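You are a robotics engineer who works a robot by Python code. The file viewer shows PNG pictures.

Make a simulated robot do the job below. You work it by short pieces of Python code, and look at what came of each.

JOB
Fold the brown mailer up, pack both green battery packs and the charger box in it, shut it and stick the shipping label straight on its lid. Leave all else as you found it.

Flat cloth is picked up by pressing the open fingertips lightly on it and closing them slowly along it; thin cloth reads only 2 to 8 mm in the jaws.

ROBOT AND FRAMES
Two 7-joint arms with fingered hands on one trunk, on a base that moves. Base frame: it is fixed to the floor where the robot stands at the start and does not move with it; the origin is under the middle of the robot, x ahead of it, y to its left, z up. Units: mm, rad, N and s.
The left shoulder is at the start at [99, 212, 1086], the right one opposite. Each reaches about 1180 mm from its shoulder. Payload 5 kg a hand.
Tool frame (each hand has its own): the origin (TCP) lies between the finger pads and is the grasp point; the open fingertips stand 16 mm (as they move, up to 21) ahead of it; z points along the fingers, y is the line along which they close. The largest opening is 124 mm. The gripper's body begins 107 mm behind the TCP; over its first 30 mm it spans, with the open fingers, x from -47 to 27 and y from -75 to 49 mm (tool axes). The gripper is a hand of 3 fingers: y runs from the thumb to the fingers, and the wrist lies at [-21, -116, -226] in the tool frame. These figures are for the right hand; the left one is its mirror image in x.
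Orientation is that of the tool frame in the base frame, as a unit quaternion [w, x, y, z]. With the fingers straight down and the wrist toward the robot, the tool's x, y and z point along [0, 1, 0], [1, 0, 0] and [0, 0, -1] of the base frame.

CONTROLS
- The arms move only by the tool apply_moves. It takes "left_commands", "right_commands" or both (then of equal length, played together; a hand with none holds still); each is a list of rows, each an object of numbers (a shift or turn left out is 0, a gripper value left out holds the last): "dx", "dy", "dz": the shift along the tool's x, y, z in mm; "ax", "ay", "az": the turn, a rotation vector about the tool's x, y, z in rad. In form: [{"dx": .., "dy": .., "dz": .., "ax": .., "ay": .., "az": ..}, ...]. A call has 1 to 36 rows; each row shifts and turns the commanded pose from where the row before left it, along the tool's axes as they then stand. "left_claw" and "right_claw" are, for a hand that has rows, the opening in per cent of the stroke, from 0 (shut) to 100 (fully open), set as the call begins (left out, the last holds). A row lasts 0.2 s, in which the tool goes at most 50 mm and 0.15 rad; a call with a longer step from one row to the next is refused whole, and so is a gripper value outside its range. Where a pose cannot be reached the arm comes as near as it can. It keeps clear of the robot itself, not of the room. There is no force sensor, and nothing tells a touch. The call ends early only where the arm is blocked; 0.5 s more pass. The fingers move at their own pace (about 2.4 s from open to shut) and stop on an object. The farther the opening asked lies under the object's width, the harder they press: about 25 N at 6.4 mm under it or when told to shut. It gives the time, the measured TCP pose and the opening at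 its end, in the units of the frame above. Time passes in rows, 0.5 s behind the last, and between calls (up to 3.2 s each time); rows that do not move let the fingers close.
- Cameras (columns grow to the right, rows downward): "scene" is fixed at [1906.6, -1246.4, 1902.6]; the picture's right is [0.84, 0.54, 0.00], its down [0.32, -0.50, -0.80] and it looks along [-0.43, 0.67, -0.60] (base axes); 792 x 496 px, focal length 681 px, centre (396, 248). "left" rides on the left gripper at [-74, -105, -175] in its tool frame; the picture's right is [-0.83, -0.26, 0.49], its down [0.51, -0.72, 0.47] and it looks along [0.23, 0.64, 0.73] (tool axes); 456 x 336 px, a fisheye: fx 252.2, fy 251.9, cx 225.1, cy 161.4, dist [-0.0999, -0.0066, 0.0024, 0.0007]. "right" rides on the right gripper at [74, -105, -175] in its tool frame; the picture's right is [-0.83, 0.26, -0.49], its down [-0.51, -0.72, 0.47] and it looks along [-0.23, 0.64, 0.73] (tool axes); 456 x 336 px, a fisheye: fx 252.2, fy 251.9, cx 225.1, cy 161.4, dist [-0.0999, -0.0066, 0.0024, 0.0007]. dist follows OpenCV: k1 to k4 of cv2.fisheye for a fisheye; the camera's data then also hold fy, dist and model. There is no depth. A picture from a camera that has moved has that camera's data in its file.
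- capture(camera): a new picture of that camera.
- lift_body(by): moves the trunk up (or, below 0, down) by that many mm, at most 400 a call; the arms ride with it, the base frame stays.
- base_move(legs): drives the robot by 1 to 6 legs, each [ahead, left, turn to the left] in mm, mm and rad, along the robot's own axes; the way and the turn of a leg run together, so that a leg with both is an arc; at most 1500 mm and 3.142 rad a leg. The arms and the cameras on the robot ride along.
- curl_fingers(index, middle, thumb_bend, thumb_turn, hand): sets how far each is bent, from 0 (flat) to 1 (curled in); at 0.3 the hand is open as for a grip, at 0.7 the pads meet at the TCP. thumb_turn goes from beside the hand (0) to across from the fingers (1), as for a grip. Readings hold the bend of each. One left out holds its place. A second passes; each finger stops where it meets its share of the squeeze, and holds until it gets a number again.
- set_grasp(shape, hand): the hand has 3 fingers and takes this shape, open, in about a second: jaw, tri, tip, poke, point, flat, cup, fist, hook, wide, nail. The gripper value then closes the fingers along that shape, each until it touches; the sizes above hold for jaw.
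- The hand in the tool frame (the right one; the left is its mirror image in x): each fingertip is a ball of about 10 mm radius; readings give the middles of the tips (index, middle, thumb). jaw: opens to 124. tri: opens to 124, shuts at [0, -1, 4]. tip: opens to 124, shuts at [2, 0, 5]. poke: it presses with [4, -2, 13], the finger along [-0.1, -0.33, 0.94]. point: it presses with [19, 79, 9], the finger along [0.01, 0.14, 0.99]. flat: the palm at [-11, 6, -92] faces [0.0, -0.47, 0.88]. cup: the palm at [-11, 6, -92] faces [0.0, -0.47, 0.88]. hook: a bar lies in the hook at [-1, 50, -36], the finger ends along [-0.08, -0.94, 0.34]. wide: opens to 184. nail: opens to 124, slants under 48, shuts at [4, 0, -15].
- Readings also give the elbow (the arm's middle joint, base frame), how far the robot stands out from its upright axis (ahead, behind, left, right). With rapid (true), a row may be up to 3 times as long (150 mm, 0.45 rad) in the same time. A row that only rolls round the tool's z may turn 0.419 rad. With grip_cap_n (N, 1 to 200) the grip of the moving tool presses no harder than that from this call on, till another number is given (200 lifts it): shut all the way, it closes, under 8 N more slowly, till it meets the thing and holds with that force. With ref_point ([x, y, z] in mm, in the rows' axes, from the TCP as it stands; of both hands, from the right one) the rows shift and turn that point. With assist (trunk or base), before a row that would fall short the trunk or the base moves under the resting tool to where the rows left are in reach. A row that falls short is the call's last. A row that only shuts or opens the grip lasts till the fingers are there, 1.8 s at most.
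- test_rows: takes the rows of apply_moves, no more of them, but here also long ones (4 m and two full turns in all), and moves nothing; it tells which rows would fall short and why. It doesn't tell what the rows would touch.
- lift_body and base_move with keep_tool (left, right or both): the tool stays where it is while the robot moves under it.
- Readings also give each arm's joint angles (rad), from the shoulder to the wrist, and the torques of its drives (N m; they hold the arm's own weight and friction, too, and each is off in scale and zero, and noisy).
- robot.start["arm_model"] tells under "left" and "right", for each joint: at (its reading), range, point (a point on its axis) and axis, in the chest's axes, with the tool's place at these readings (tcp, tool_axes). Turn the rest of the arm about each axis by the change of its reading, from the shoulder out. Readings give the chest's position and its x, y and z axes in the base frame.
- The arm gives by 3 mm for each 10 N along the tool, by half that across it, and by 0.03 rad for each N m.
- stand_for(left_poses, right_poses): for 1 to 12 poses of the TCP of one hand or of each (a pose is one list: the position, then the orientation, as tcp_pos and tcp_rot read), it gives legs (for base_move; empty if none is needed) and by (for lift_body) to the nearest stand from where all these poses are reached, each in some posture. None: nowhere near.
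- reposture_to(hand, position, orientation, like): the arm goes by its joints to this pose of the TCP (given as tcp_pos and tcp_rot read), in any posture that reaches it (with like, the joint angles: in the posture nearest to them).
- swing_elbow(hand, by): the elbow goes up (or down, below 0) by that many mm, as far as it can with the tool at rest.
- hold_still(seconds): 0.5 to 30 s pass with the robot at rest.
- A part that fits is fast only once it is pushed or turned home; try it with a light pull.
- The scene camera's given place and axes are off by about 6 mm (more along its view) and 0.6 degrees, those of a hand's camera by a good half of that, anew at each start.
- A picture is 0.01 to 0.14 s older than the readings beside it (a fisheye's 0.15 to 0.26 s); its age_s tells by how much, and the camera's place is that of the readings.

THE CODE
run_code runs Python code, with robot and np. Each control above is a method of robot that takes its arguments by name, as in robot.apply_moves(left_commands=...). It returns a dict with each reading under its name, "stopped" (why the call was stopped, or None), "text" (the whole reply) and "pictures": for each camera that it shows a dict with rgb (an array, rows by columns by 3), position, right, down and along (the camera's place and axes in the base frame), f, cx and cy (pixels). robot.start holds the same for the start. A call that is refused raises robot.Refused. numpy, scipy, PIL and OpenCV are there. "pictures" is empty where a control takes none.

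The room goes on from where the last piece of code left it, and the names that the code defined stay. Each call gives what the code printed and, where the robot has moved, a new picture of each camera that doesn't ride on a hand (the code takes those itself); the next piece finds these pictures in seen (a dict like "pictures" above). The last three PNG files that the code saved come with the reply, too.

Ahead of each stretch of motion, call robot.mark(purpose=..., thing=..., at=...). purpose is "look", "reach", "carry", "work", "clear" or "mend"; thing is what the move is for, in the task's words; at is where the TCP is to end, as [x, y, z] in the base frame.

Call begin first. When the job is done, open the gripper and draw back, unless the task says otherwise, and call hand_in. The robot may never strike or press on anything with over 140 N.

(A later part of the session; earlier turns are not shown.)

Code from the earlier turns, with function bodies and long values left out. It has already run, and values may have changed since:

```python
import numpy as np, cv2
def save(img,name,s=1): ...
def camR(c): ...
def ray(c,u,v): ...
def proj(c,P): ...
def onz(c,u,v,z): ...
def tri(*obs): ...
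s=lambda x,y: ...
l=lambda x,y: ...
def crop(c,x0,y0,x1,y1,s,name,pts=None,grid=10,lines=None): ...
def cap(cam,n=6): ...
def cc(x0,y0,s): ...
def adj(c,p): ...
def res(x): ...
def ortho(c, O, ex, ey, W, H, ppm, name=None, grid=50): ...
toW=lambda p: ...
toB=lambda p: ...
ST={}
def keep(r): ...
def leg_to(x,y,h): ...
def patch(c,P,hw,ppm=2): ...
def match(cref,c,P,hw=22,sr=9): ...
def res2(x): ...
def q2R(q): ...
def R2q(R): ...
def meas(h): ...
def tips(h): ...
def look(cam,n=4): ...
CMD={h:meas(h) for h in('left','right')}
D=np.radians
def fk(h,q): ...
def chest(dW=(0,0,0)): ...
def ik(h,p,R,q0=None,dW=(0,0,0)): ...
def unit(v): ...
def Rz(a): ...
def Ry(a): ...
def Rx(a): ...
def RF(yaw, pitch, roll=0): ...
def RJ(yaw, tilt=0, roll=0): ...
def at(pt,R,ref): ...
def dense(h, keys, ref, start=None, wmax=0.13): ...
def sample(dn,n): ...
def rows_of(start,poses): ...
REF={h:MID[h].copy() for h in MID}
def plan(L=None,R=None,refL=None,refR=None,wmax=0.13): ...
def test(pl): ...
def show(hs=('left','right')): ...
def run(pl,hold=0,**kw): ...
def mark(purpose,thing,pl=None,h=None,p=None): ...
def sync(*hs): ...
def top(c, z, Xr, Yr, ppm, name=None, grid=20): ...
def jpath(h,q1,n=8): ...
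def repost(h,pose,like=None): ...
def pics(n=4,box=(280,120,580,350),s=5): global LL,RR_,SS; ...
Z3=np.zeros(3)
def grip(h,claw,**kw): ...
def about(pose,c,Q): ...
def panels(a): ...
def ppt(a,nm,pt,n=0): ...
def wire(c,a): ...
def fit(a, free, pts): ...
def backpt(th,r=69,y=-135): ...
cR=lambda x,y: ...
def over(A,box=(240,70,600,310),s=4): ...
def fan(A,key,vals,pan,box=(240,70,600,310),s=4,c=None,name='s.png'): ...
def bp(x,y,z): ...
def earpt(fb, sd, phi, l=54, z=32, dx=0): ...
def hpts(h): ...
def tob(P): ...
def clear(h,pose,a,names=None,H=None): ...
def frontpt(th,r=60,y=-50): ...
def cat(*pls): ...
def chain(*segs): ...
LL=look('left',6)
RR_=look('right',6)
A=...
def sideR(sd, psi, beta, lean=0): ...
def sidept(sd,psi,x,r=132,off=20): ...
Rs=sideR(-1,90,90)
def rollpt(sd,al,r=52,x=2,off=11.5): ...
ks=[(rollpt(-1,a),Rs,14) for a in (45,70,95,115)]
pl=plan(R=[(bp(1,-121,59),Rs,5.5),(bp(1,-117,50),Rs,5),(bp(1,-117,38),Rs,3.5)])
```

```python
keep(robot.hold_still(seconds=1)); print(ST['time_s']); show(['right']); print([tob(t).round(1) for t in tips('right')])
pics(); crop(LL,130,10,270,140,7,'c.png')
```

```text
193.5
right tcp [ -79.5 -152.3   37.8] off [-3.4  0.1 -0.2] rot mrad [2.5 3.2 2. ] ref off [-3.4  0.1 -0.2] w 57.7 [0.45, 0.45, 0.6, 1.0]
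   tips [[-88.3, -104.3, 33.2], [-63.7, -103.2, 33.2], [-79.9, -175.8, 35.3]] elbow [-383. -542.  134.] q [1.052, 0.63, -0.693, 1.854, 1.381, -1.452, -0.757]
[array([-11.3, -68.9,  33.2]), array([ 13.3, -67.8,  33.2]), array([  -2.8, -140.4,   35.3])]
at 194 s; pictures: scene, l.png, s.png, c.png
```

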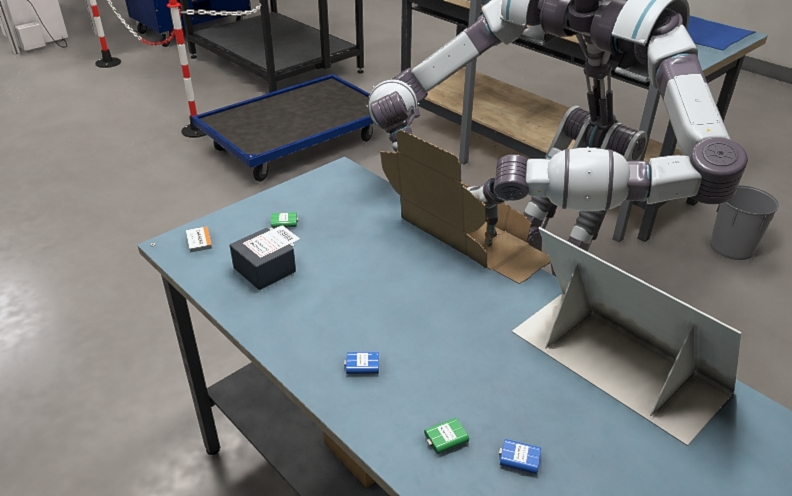

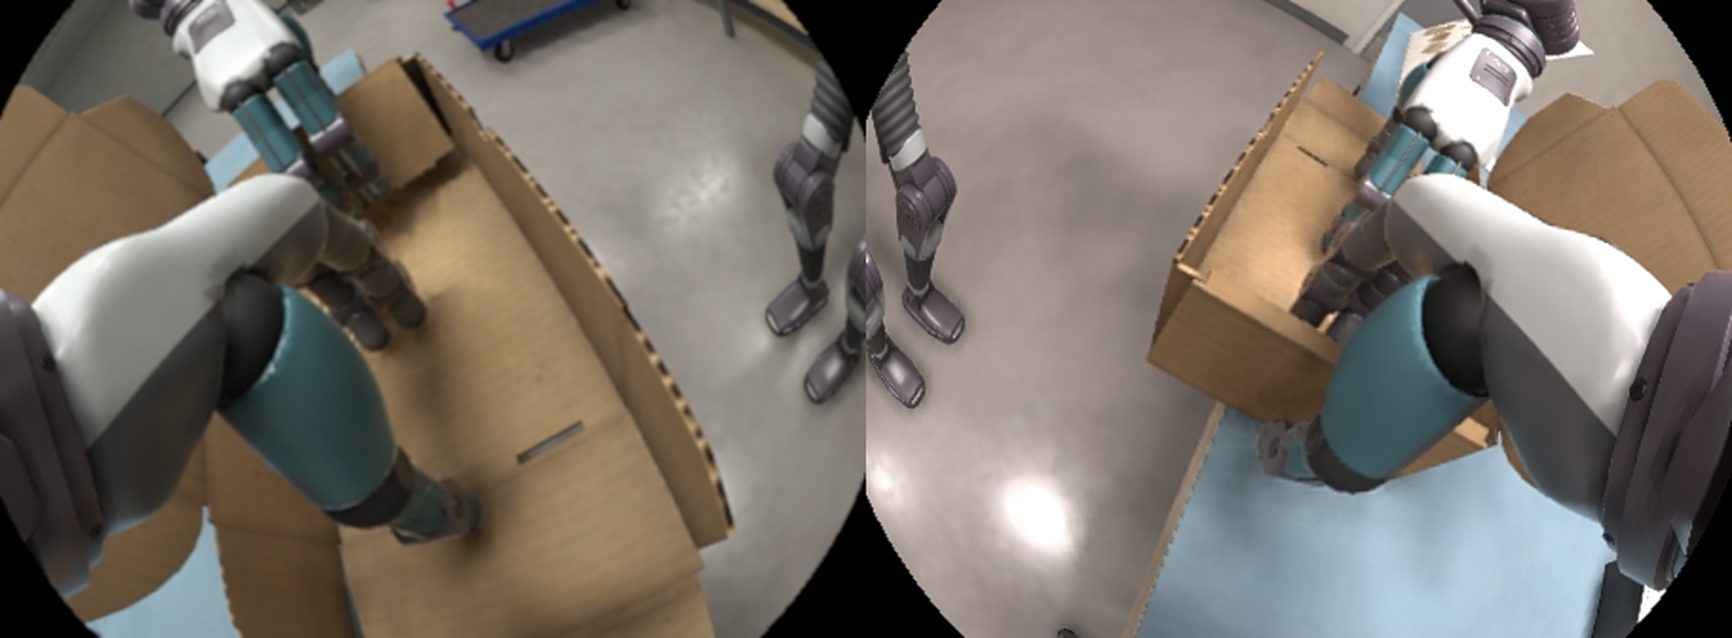

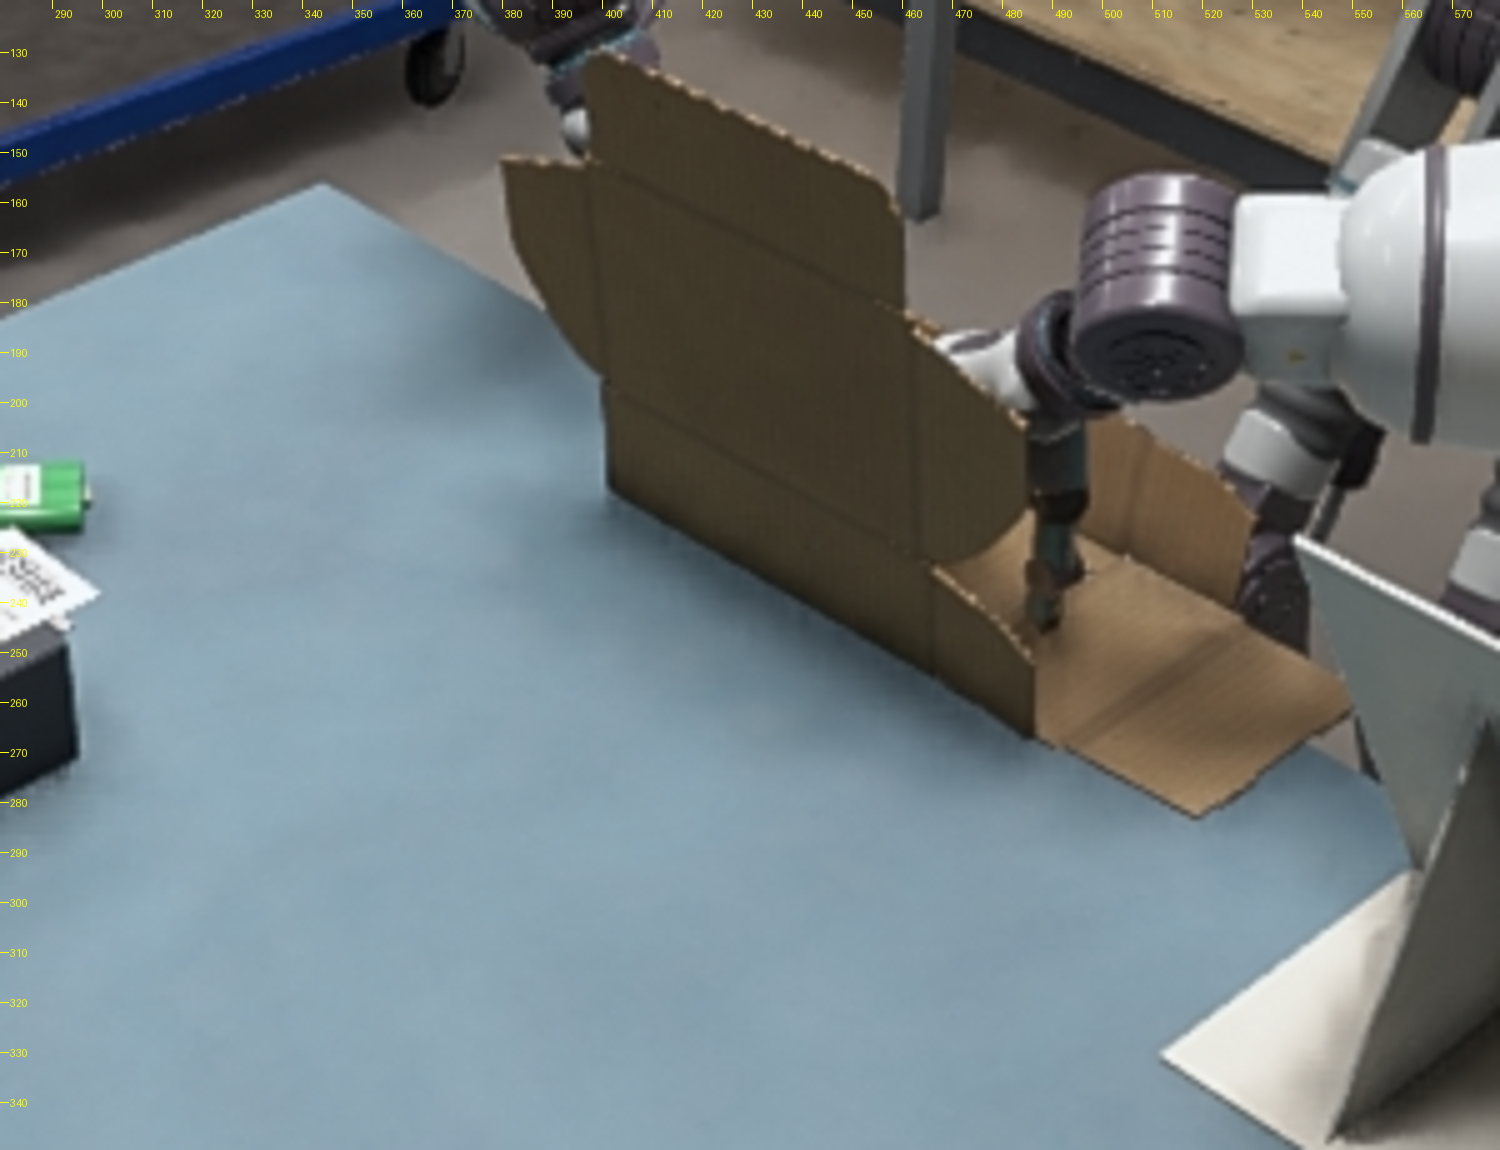

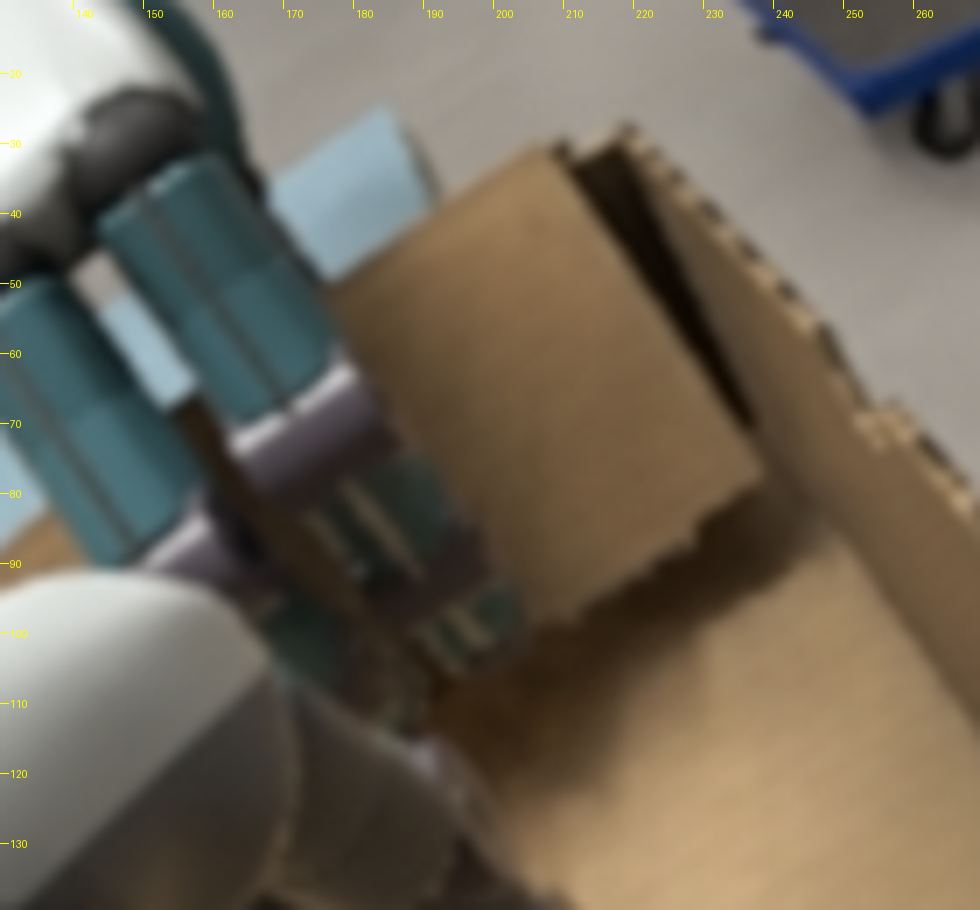

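```python
r=keep(robot.hold_still(seconds=0.5)); print(r['text']); show(['right']); print([tob(t).round(1) for t in tips('right')])
pics(); crop(RR_,120,100,330,300,5,'c.png'); fan(dict(A,OR=90),'IR',[130,140,150,160],['IR'],box=(130,10,270,140),s=7,c=LL)
```

```text
time_s: 196.5
left_tcp_pos: [1305.4, 105.4, 868.6]
left_tcp_rot: [-0.006, -0.616, 0.788, 0.004]
left_gripper_width: 85.3
left_shape: jaw
left_bend: [0.42, 0.42, 0.43, 0.99]
left_fingertips: [[-9.0, 52.7, 4.7], [16.6, 53.9, 4.4], [0.3, -55.2, 2.5]]
left_joint angles: [1.511, 0.89, -1.384, 1.84, 1.686, -0.96, -0.768]
left_joint torques: [32.45, 10.57, 14.65, 5.3, -0.72, 0.27, -0.22]
left_elbow: [1813.9, 243.1, 1143.1]
right_tcp_pos: [1123.1, 161.4, 887.7]
right_tcp_rot: [0.0, 0.789, 0.615, 0.002]
right_gripper_width: 56.3
right_shape: jaw
right_bend: [0.46, 0.45, 0.61, 1.0]
right_fingertips: [[7.8, 47.7, 5.1], [-15.5, 47.7, 5.1], [1.3, -22.8, 3.0]]
right_joint angles: [1.052, 0.63, -0.695, 1.854, 1.381, -1.452, -0.757]
right_joint torques: [33.58, 11.44, 14.2, 8.09, 0.33, 0.14, 0.16]
right_elbow: [819.5, 551.5, 983.6]
trunk travel left (down, up): [-475.0, 88.0]
robot x, y, heading: [1365.4, 735.9, -1.836]
stands out: [710.0, 260.0, 648.0, 571.0]
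chest position: [1355.4, 698.6, 1292.2]
chest axes: [[-0.244, -0.8881, -0.3897], [0.9643, -0.2649, -0.0001], [-0.1031, -0.3758, 0.9209]]
right tcp [ -79.5 -152.3   37.7] off [-3.4  0.1 -0.3] rot mrad [2.5 3.2 2. ] ref off [-3.4  0.1 -0.3] w 56.3 [0.46, 0.45, 0.61, 1.0]
   tips [[-87.4, -104.6, 32.7], [-64.1, -104.6, 32.7], [-80.8, -175.1, 34.6]] elbow [-383. -542.  134.] q [1.052, 0.63, -0.695, 1.854, 1.381, -1.452, -0.757]
[array([-10.4, -69.2,  32.7]), array([ 12.9, -69.2,  32.7]), array([  -3.7, -139.7,   34.6])]
at 197 s; pictures: scene, l.png, c.png, s.png
```

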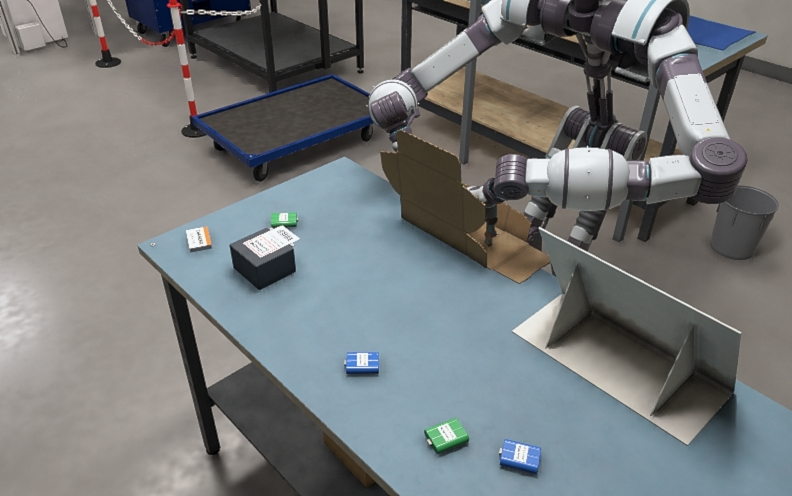

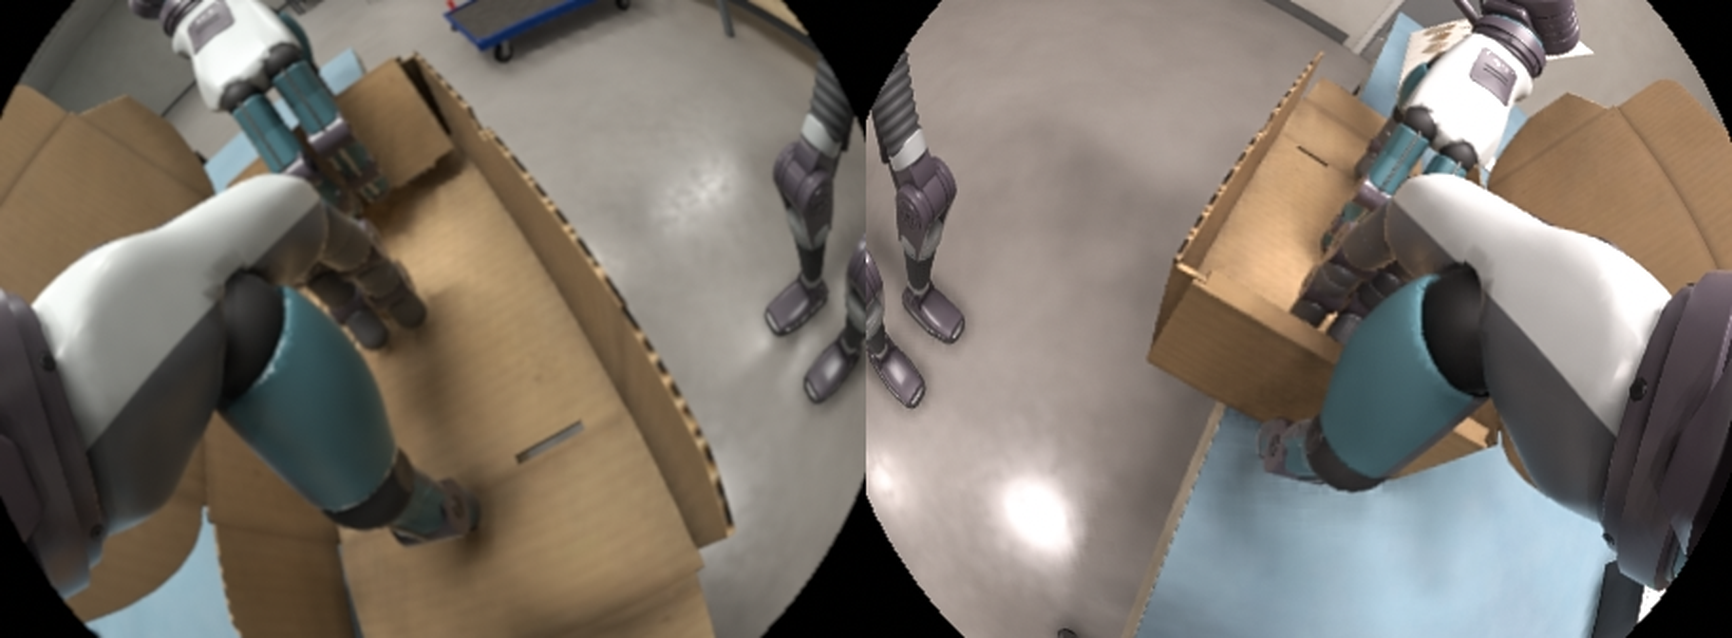

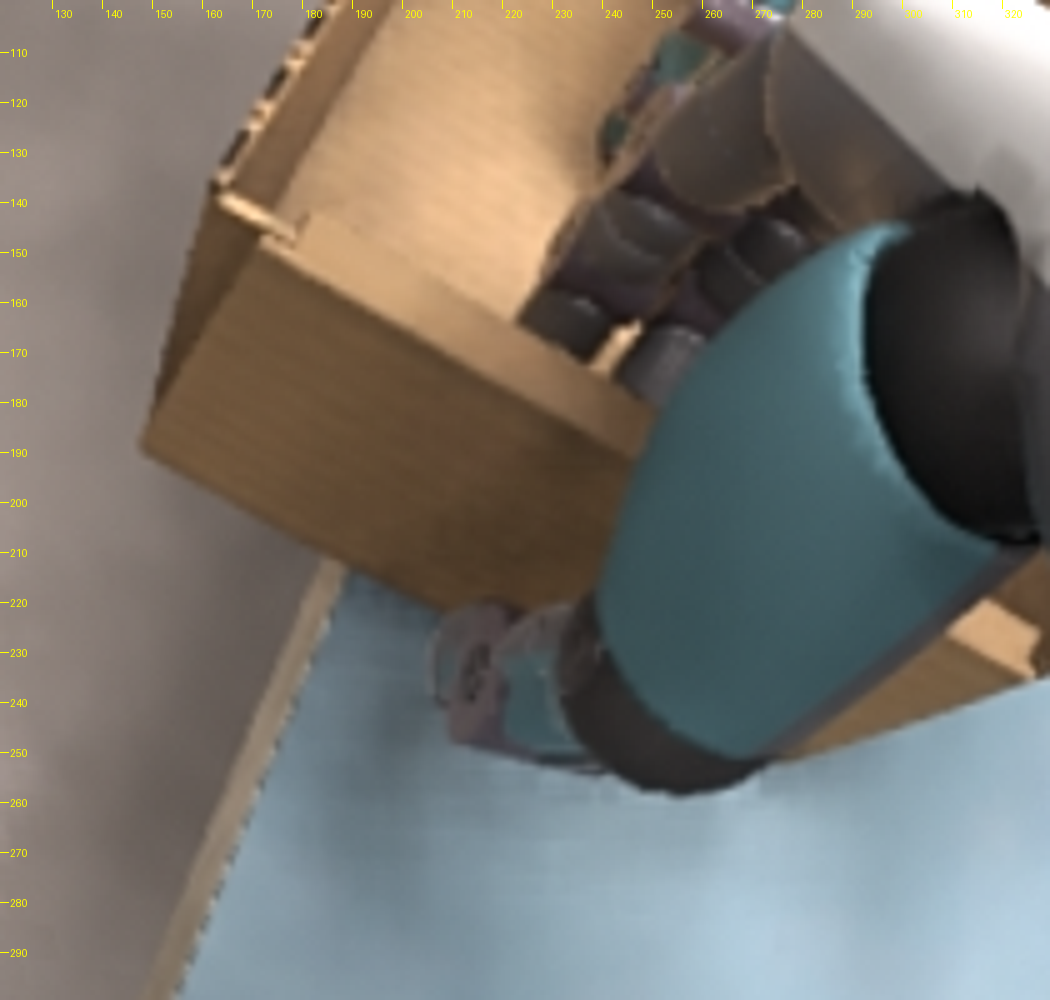

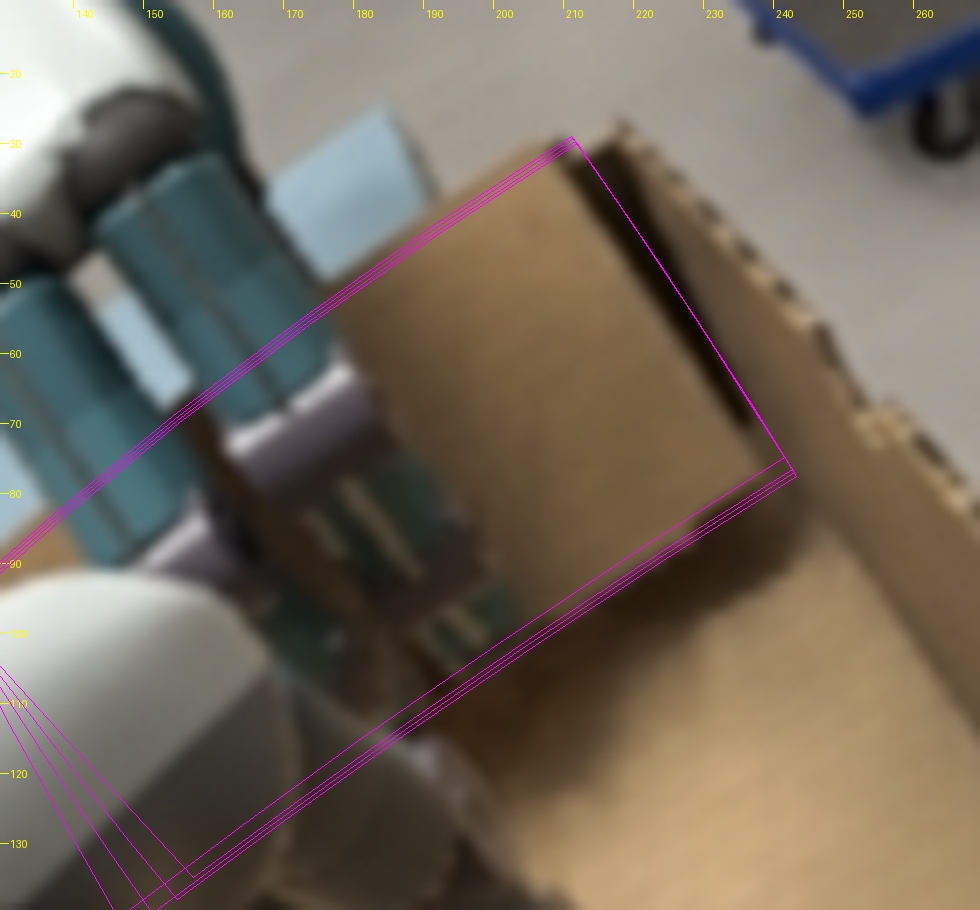

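```python
mark('work','inner right side wall of the mailer',p=CMD['right'][0])
r=keep(robot.curl_fingers(index=0.72,middle=0.72,thumb_bend=0.675,hand='right')); print(r['time_s']); show(['right']); print([tob(t).round(1) for t in tips('right')])
r=keep(robot.hold_still(seconds=0.5)); show(); print([tob(t).round(1) for t in tips('right')])
pics(); crop(RR_,120,100,330,300,5,'c.png'); crop(LL,130,10,270,140,7,'s.png')
```

```text
198.2
right tcp [ -79.5 -152.2   37.6] off [-3.5  0.2 -0.4] rot mrad [5.3 3.5 2. ] ref off [-3.5  0.2 -0.4] w 40.2 [0.49, 0.49, 0.67, 1.0]
   tips [[-88.8, -111.0, 33.5], [-63.9, -110.3, 32.0], [-80.3, -165.5, 34.4]] elbow [-382. -537.  130.] q [1.052, 0.63, -0.693, 1.854, 1.381, -1.45, -0.757]
[array([-11.8, -75.6,  33.5]), array([ 13.1, -74.8,  32. ]), array([  -3.3, -130.1,   34.4])]
left tcp [-69.9  38.7  19. ] off [-1.  -0.9  8. ] rot mrad [14.5 -5.   3.6] ref off [-1.  -0.9  8. ] w 87.1 [0.42, 0.42, 0.41, 0.99]
   tips [[-78.7, -14.1, 14.6], [-52.8, -14.2, 13.9], [-69.9, 92.7, 14.6]] elbow [-326.  496.  295.] q [1.513, 0.888, -1.384, 1.84, 1.682, -0.962, -0.764]
right tcp [ -79.6 -152.2   37.5] off [-3.6  0.2 -0.5] rot mrad [5.3 3.5 2. ] ref off [-3.6  0.2 -0.5] w 40.3 [0.49, 0.49, 0.65, 1.0]
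   tips [[-88.9, -111.0, 33.4], [-64.0, -110.3, 31.9], [-80.3, -166.0, 35.4]] elbow [-382. -537.  130.] q [1.051, 0.63, -0.693, 1.854, 1.381, -1.45, -0.757]
[array([-11.9, -75.6,  33.4]), array([ 13. , -74.9,  31.9]), array([  -3.3, -130.6,   35.4])]
at 199 s; pictures: scene, l.png, c.png, s.png
```

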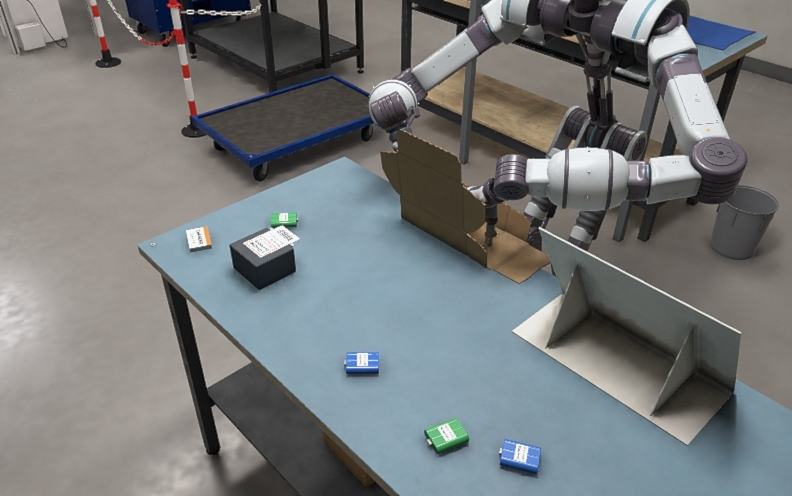

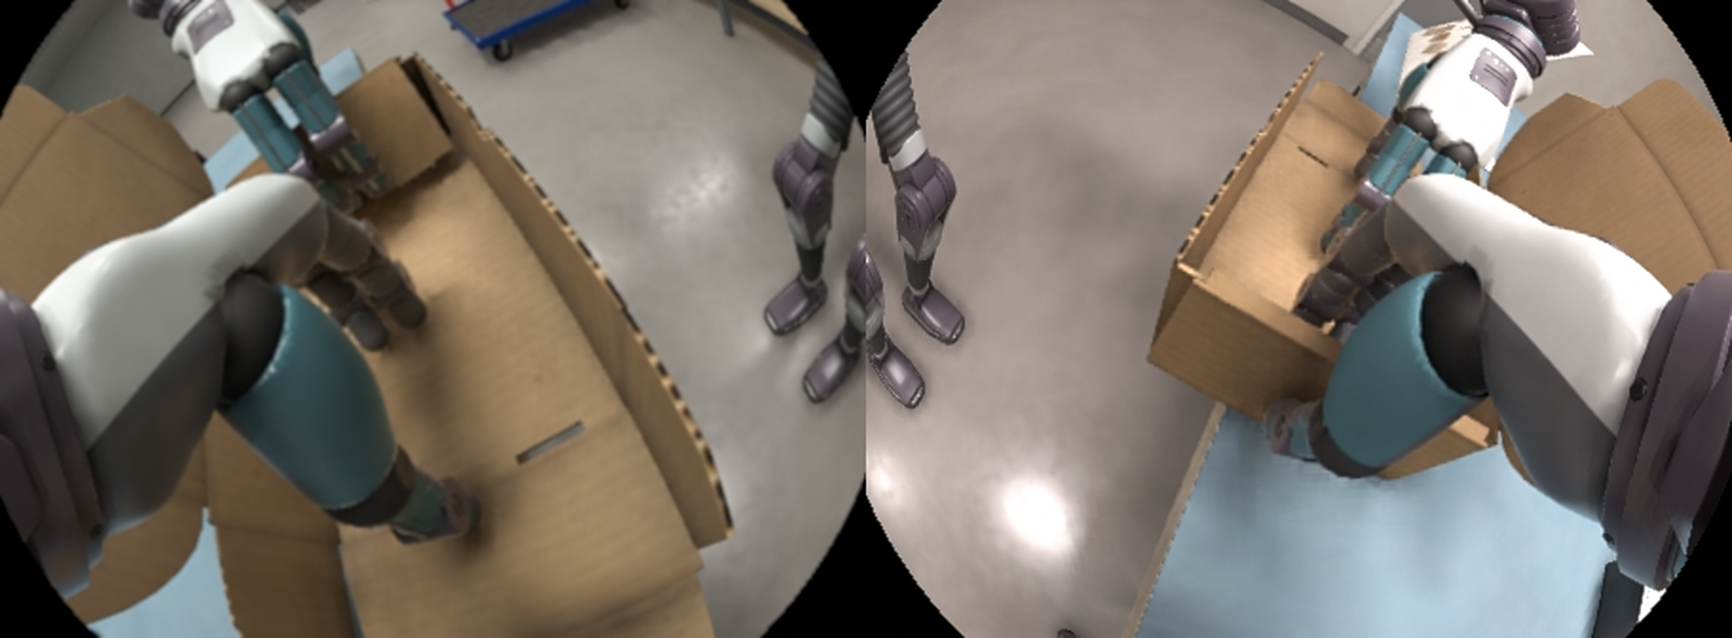

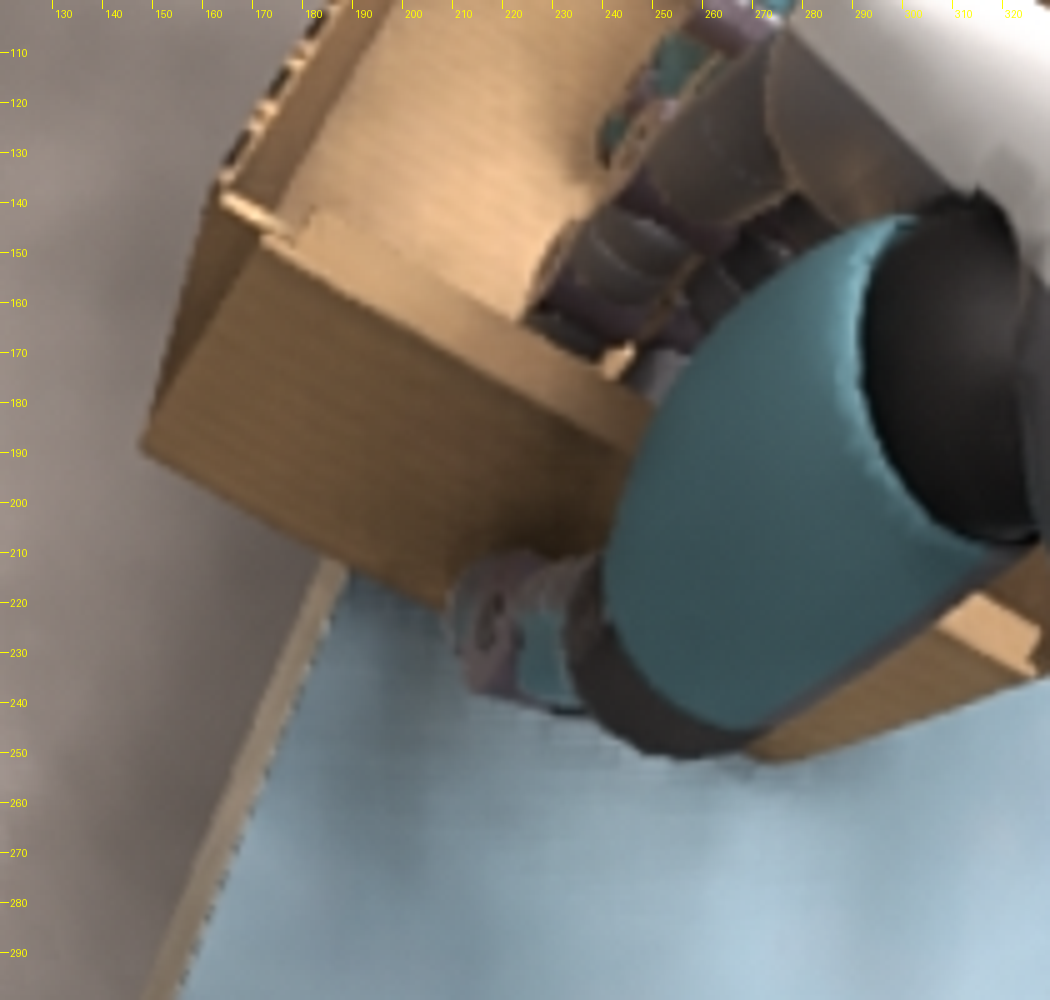

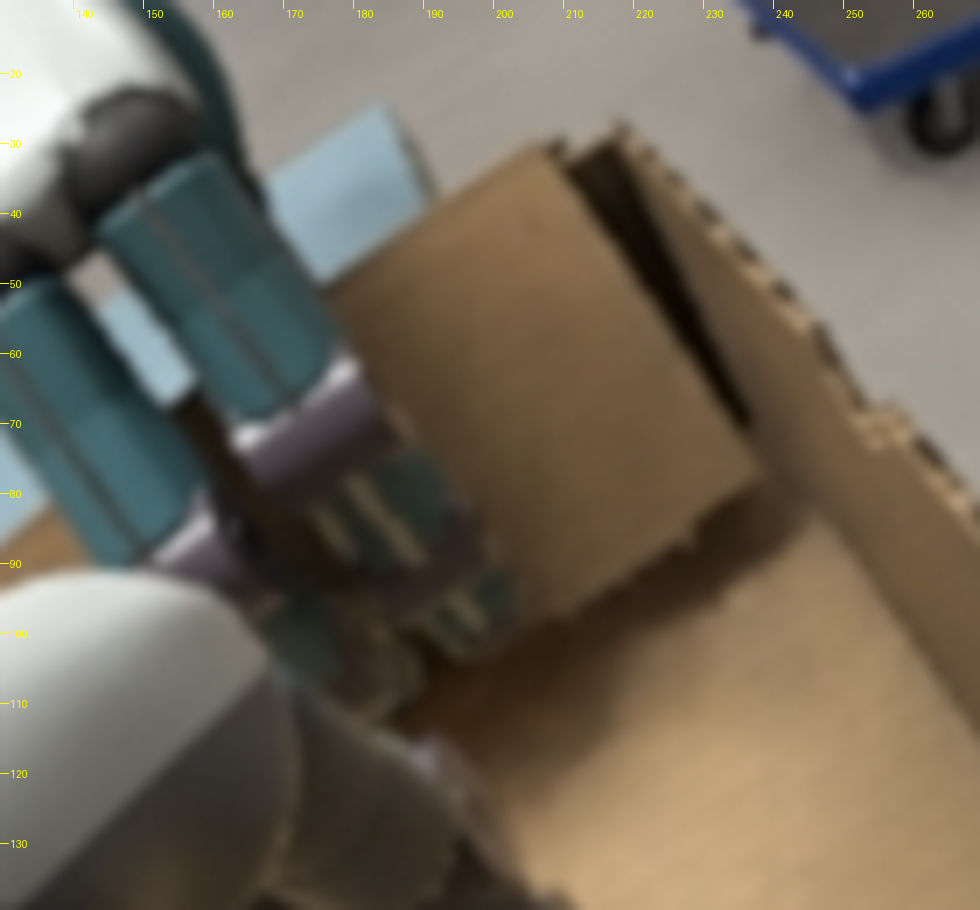

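```python
r=keep(robot.hold_still(seconds=0.5)); print(r['time_s']); show(['right']); print([tob(t).round(1) for t in tips('right')])
LL=look('left',10); RR_=look('right',10)
g=(255*(np.clip(LL['rgb']/160.,0,1))**0.7).astype(np.uint8); crop(g,170,15,260,115,11,'s.png')
crop(RR_,150,120,230,200,12,'c.png')
```

```text
199.2
right tcp [ -79.6 -152.2   37.5] off [-3.6  0.2 -0.5] rot mrad [5.3 3.5 2. ] ref off [-3.6  0.2 -0.5] w 40.3 [0.49, 0.49, 0.65, 1.0]
   tips [[-88.9, -111.0, 33.4], [-64.0, -110.3, 31.9], [-80.3, -166.0, 35.4]] elbow [-382. -537.  130.] q [1.051, 0.63, -0.693, 1.854, 1.381, -1.45, -0.757]
[array([-11.9, -75.6,  33.4]), array([ 13. , -74.9,  31.9]), array([  -3.3, -130.6,   35.4])]
at 199 s; pictures: scene, s.png, c.png
```

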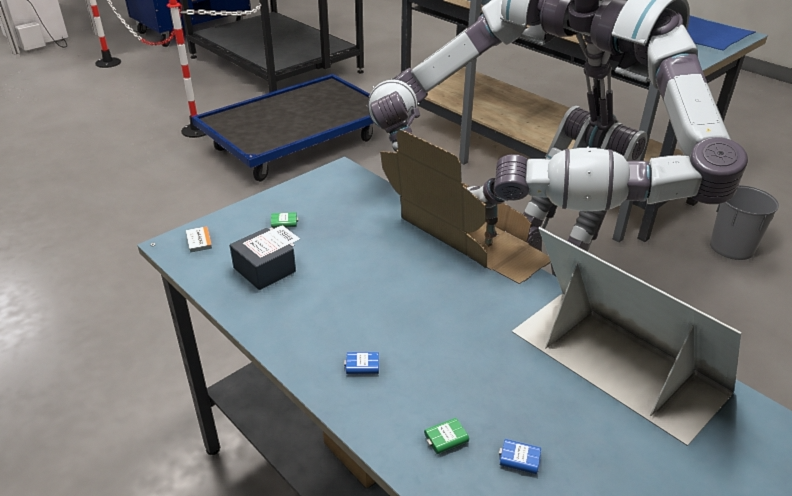

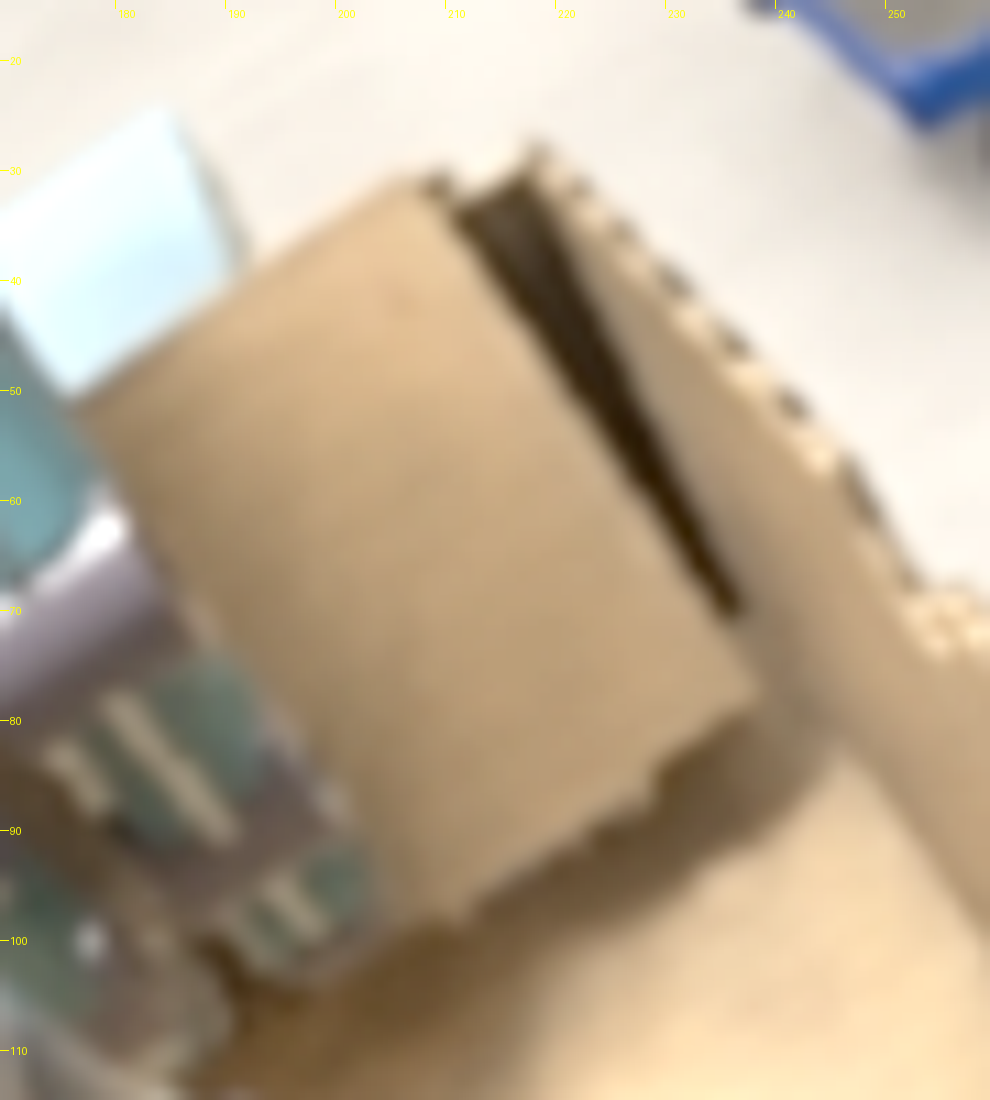

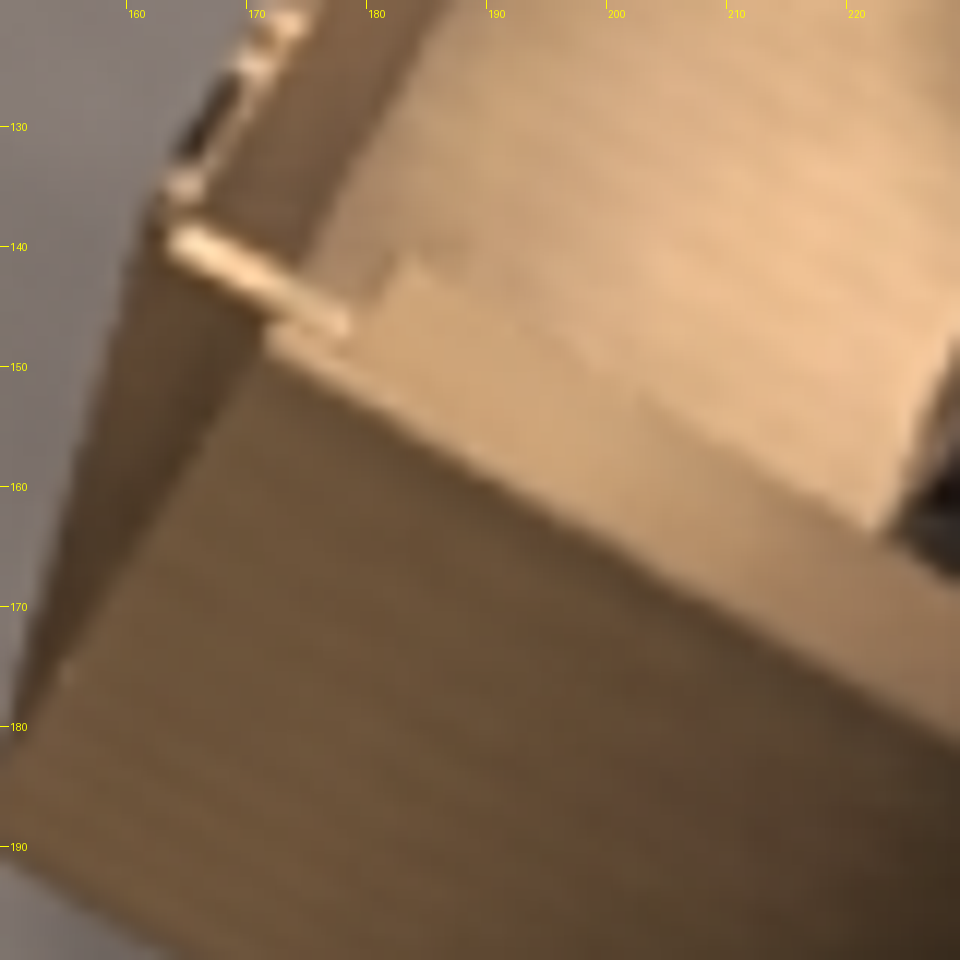

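```python
r=keep(robot.apply_moves(right_commands=[dict(dx=0)]*6,right_claw=0,grip_cap_n=40)); print(r['time_s'],[ln for ln in r['text'].split('\n') if ln.split(':')[0] not in r]); show(['right']); print([tob(t).round(1) for t in tips('right')])
pics(); crop(RR_,120,100,330,300,5,'c.png'); crop(LL,130,10,270,140,7,'s.png')
```

```text
200.9 []
right tcp [ -78.8 -153.1   37.1] off [-2.7 -0.6 -0.9] rot mrad [2.5 3.2 0.4] ref off [-2.7 -0.6 -0.9] w 36.9 [0.53, 0.52, 0.65, 1.0]
   tips [[-87.6, -116.9, 31.9], [-63.0, -115.8, 31.1], [-79.6, -163.5, 36.3]] elbow [-384. -541.  132.] q [1.051, 0.632, -0.693, 1.854, 1.381, -1.45, -0.757]
[array([-10.6, -81.5,  31.9]), array([ 14. , -80.3,  31.1]), array([  -2.5, -128. ,   36.3])]
at 201 s; pictures: scene, l.png, c.png, s.png
```

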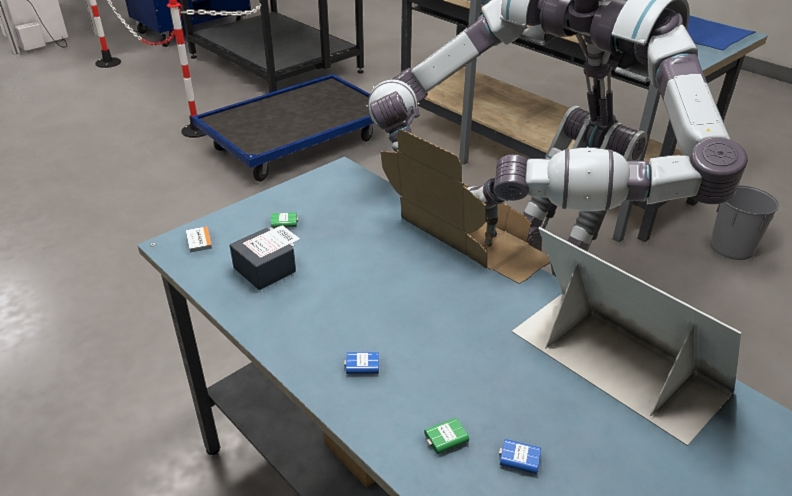

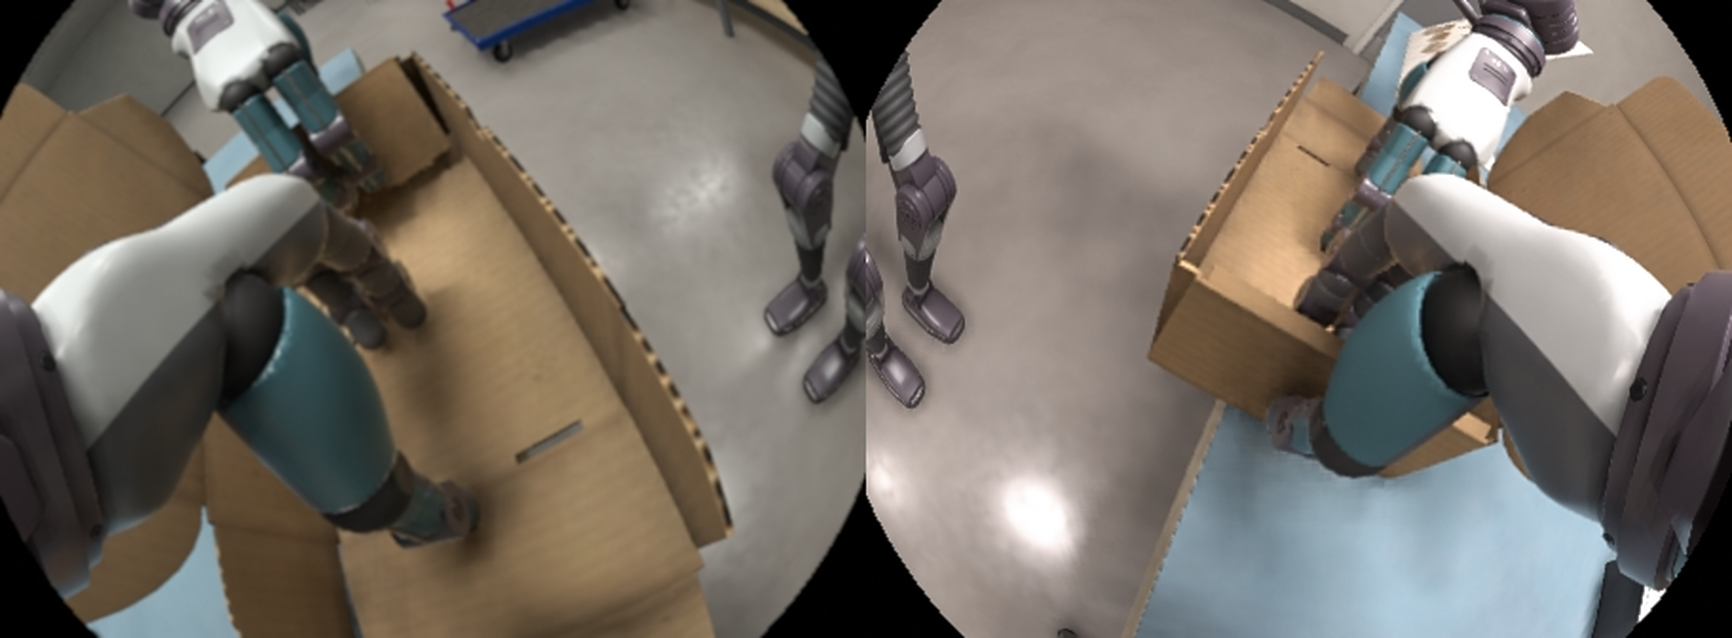

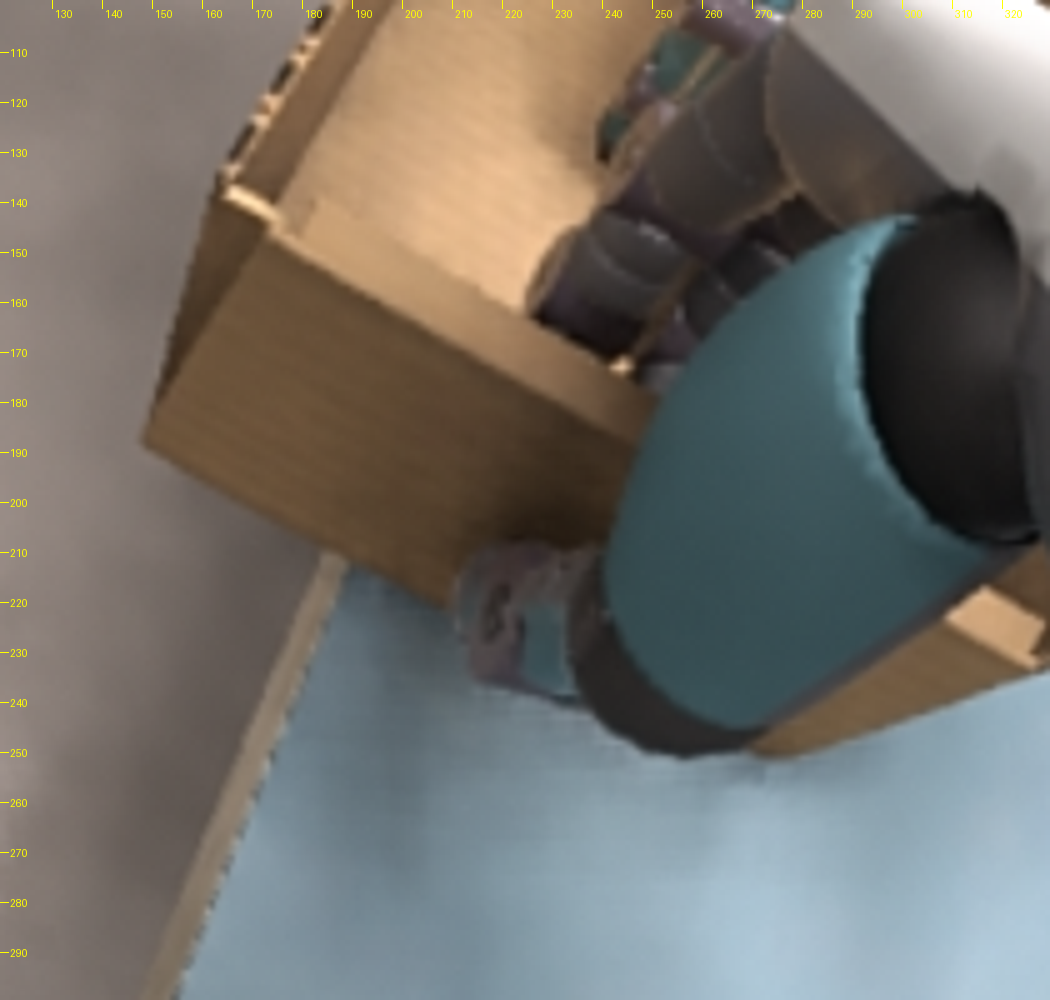

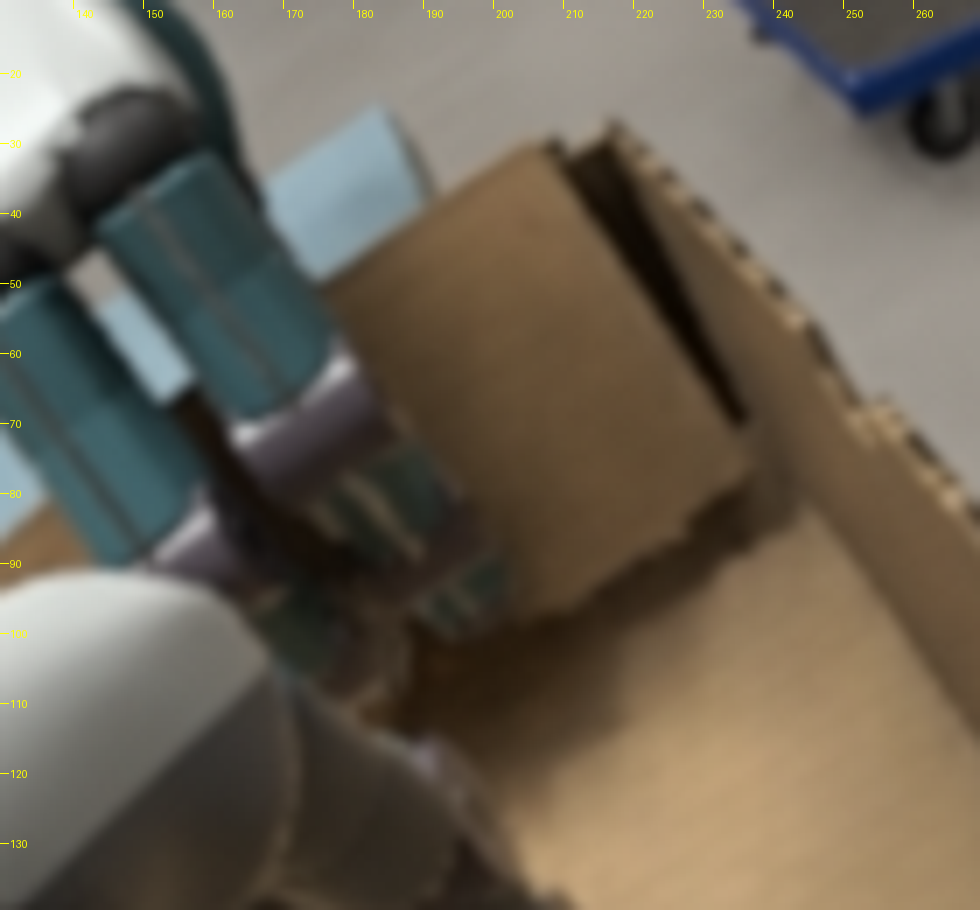

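```python
r=keep(robot.hold_still(seconds=1.5)); print(r['time_s']); show(); print([tob(t).round(1) for t in tips('right')])
pics(); crop(RR_,120,100,330,300,5,'c.png'); crop(LL,130,10,270,140,7,'s.png')
```

```text
202.4
left tcp [-67.9  38.7  19. ] off [ 0.9 -0.8  8. ] rot mrad [10.1 -4.1  6.4] ref off [ 0.9 -0.8  8. ] w 86.2 [0.42, 0.42, 0.42, 0.99]
   tips [[-76.6, -14.1, 14.8], [-52.9, -14.6, 14.3], [-68.5, 92.5, 16.2]] elbow [-328.  497.  292.] q [1.511, 0.89, -1.382, 1.84, 1.684, -0.958, -0.766]
right tcp [ -78.8 -153.3   37. ] off [-2.8 -0.9 -1. ] rot mrad [2.5 3.2 2. ] ref off [-2.8 -0.9 -1. ] w 36.1 [0.53, 0.52, 0.65, 1.0]
   tips [[-87.7, -117.2, 31.8], [-63.1, -116.0, 31.0], [-79.6, -163.7, 36.2]] elbow [-384. -541.  132.] q [1.051, 0.632, -0.693, 1.854, 1.381, -1.452, -0.759]
[array([-10.7, -81.8,  31.8]), array([ 13.9, -80.5,  31. ]), array([  -2.6, -128.3,   36.2])]
at 202 s; pictures: scene, l.png, c.png, s.png
```

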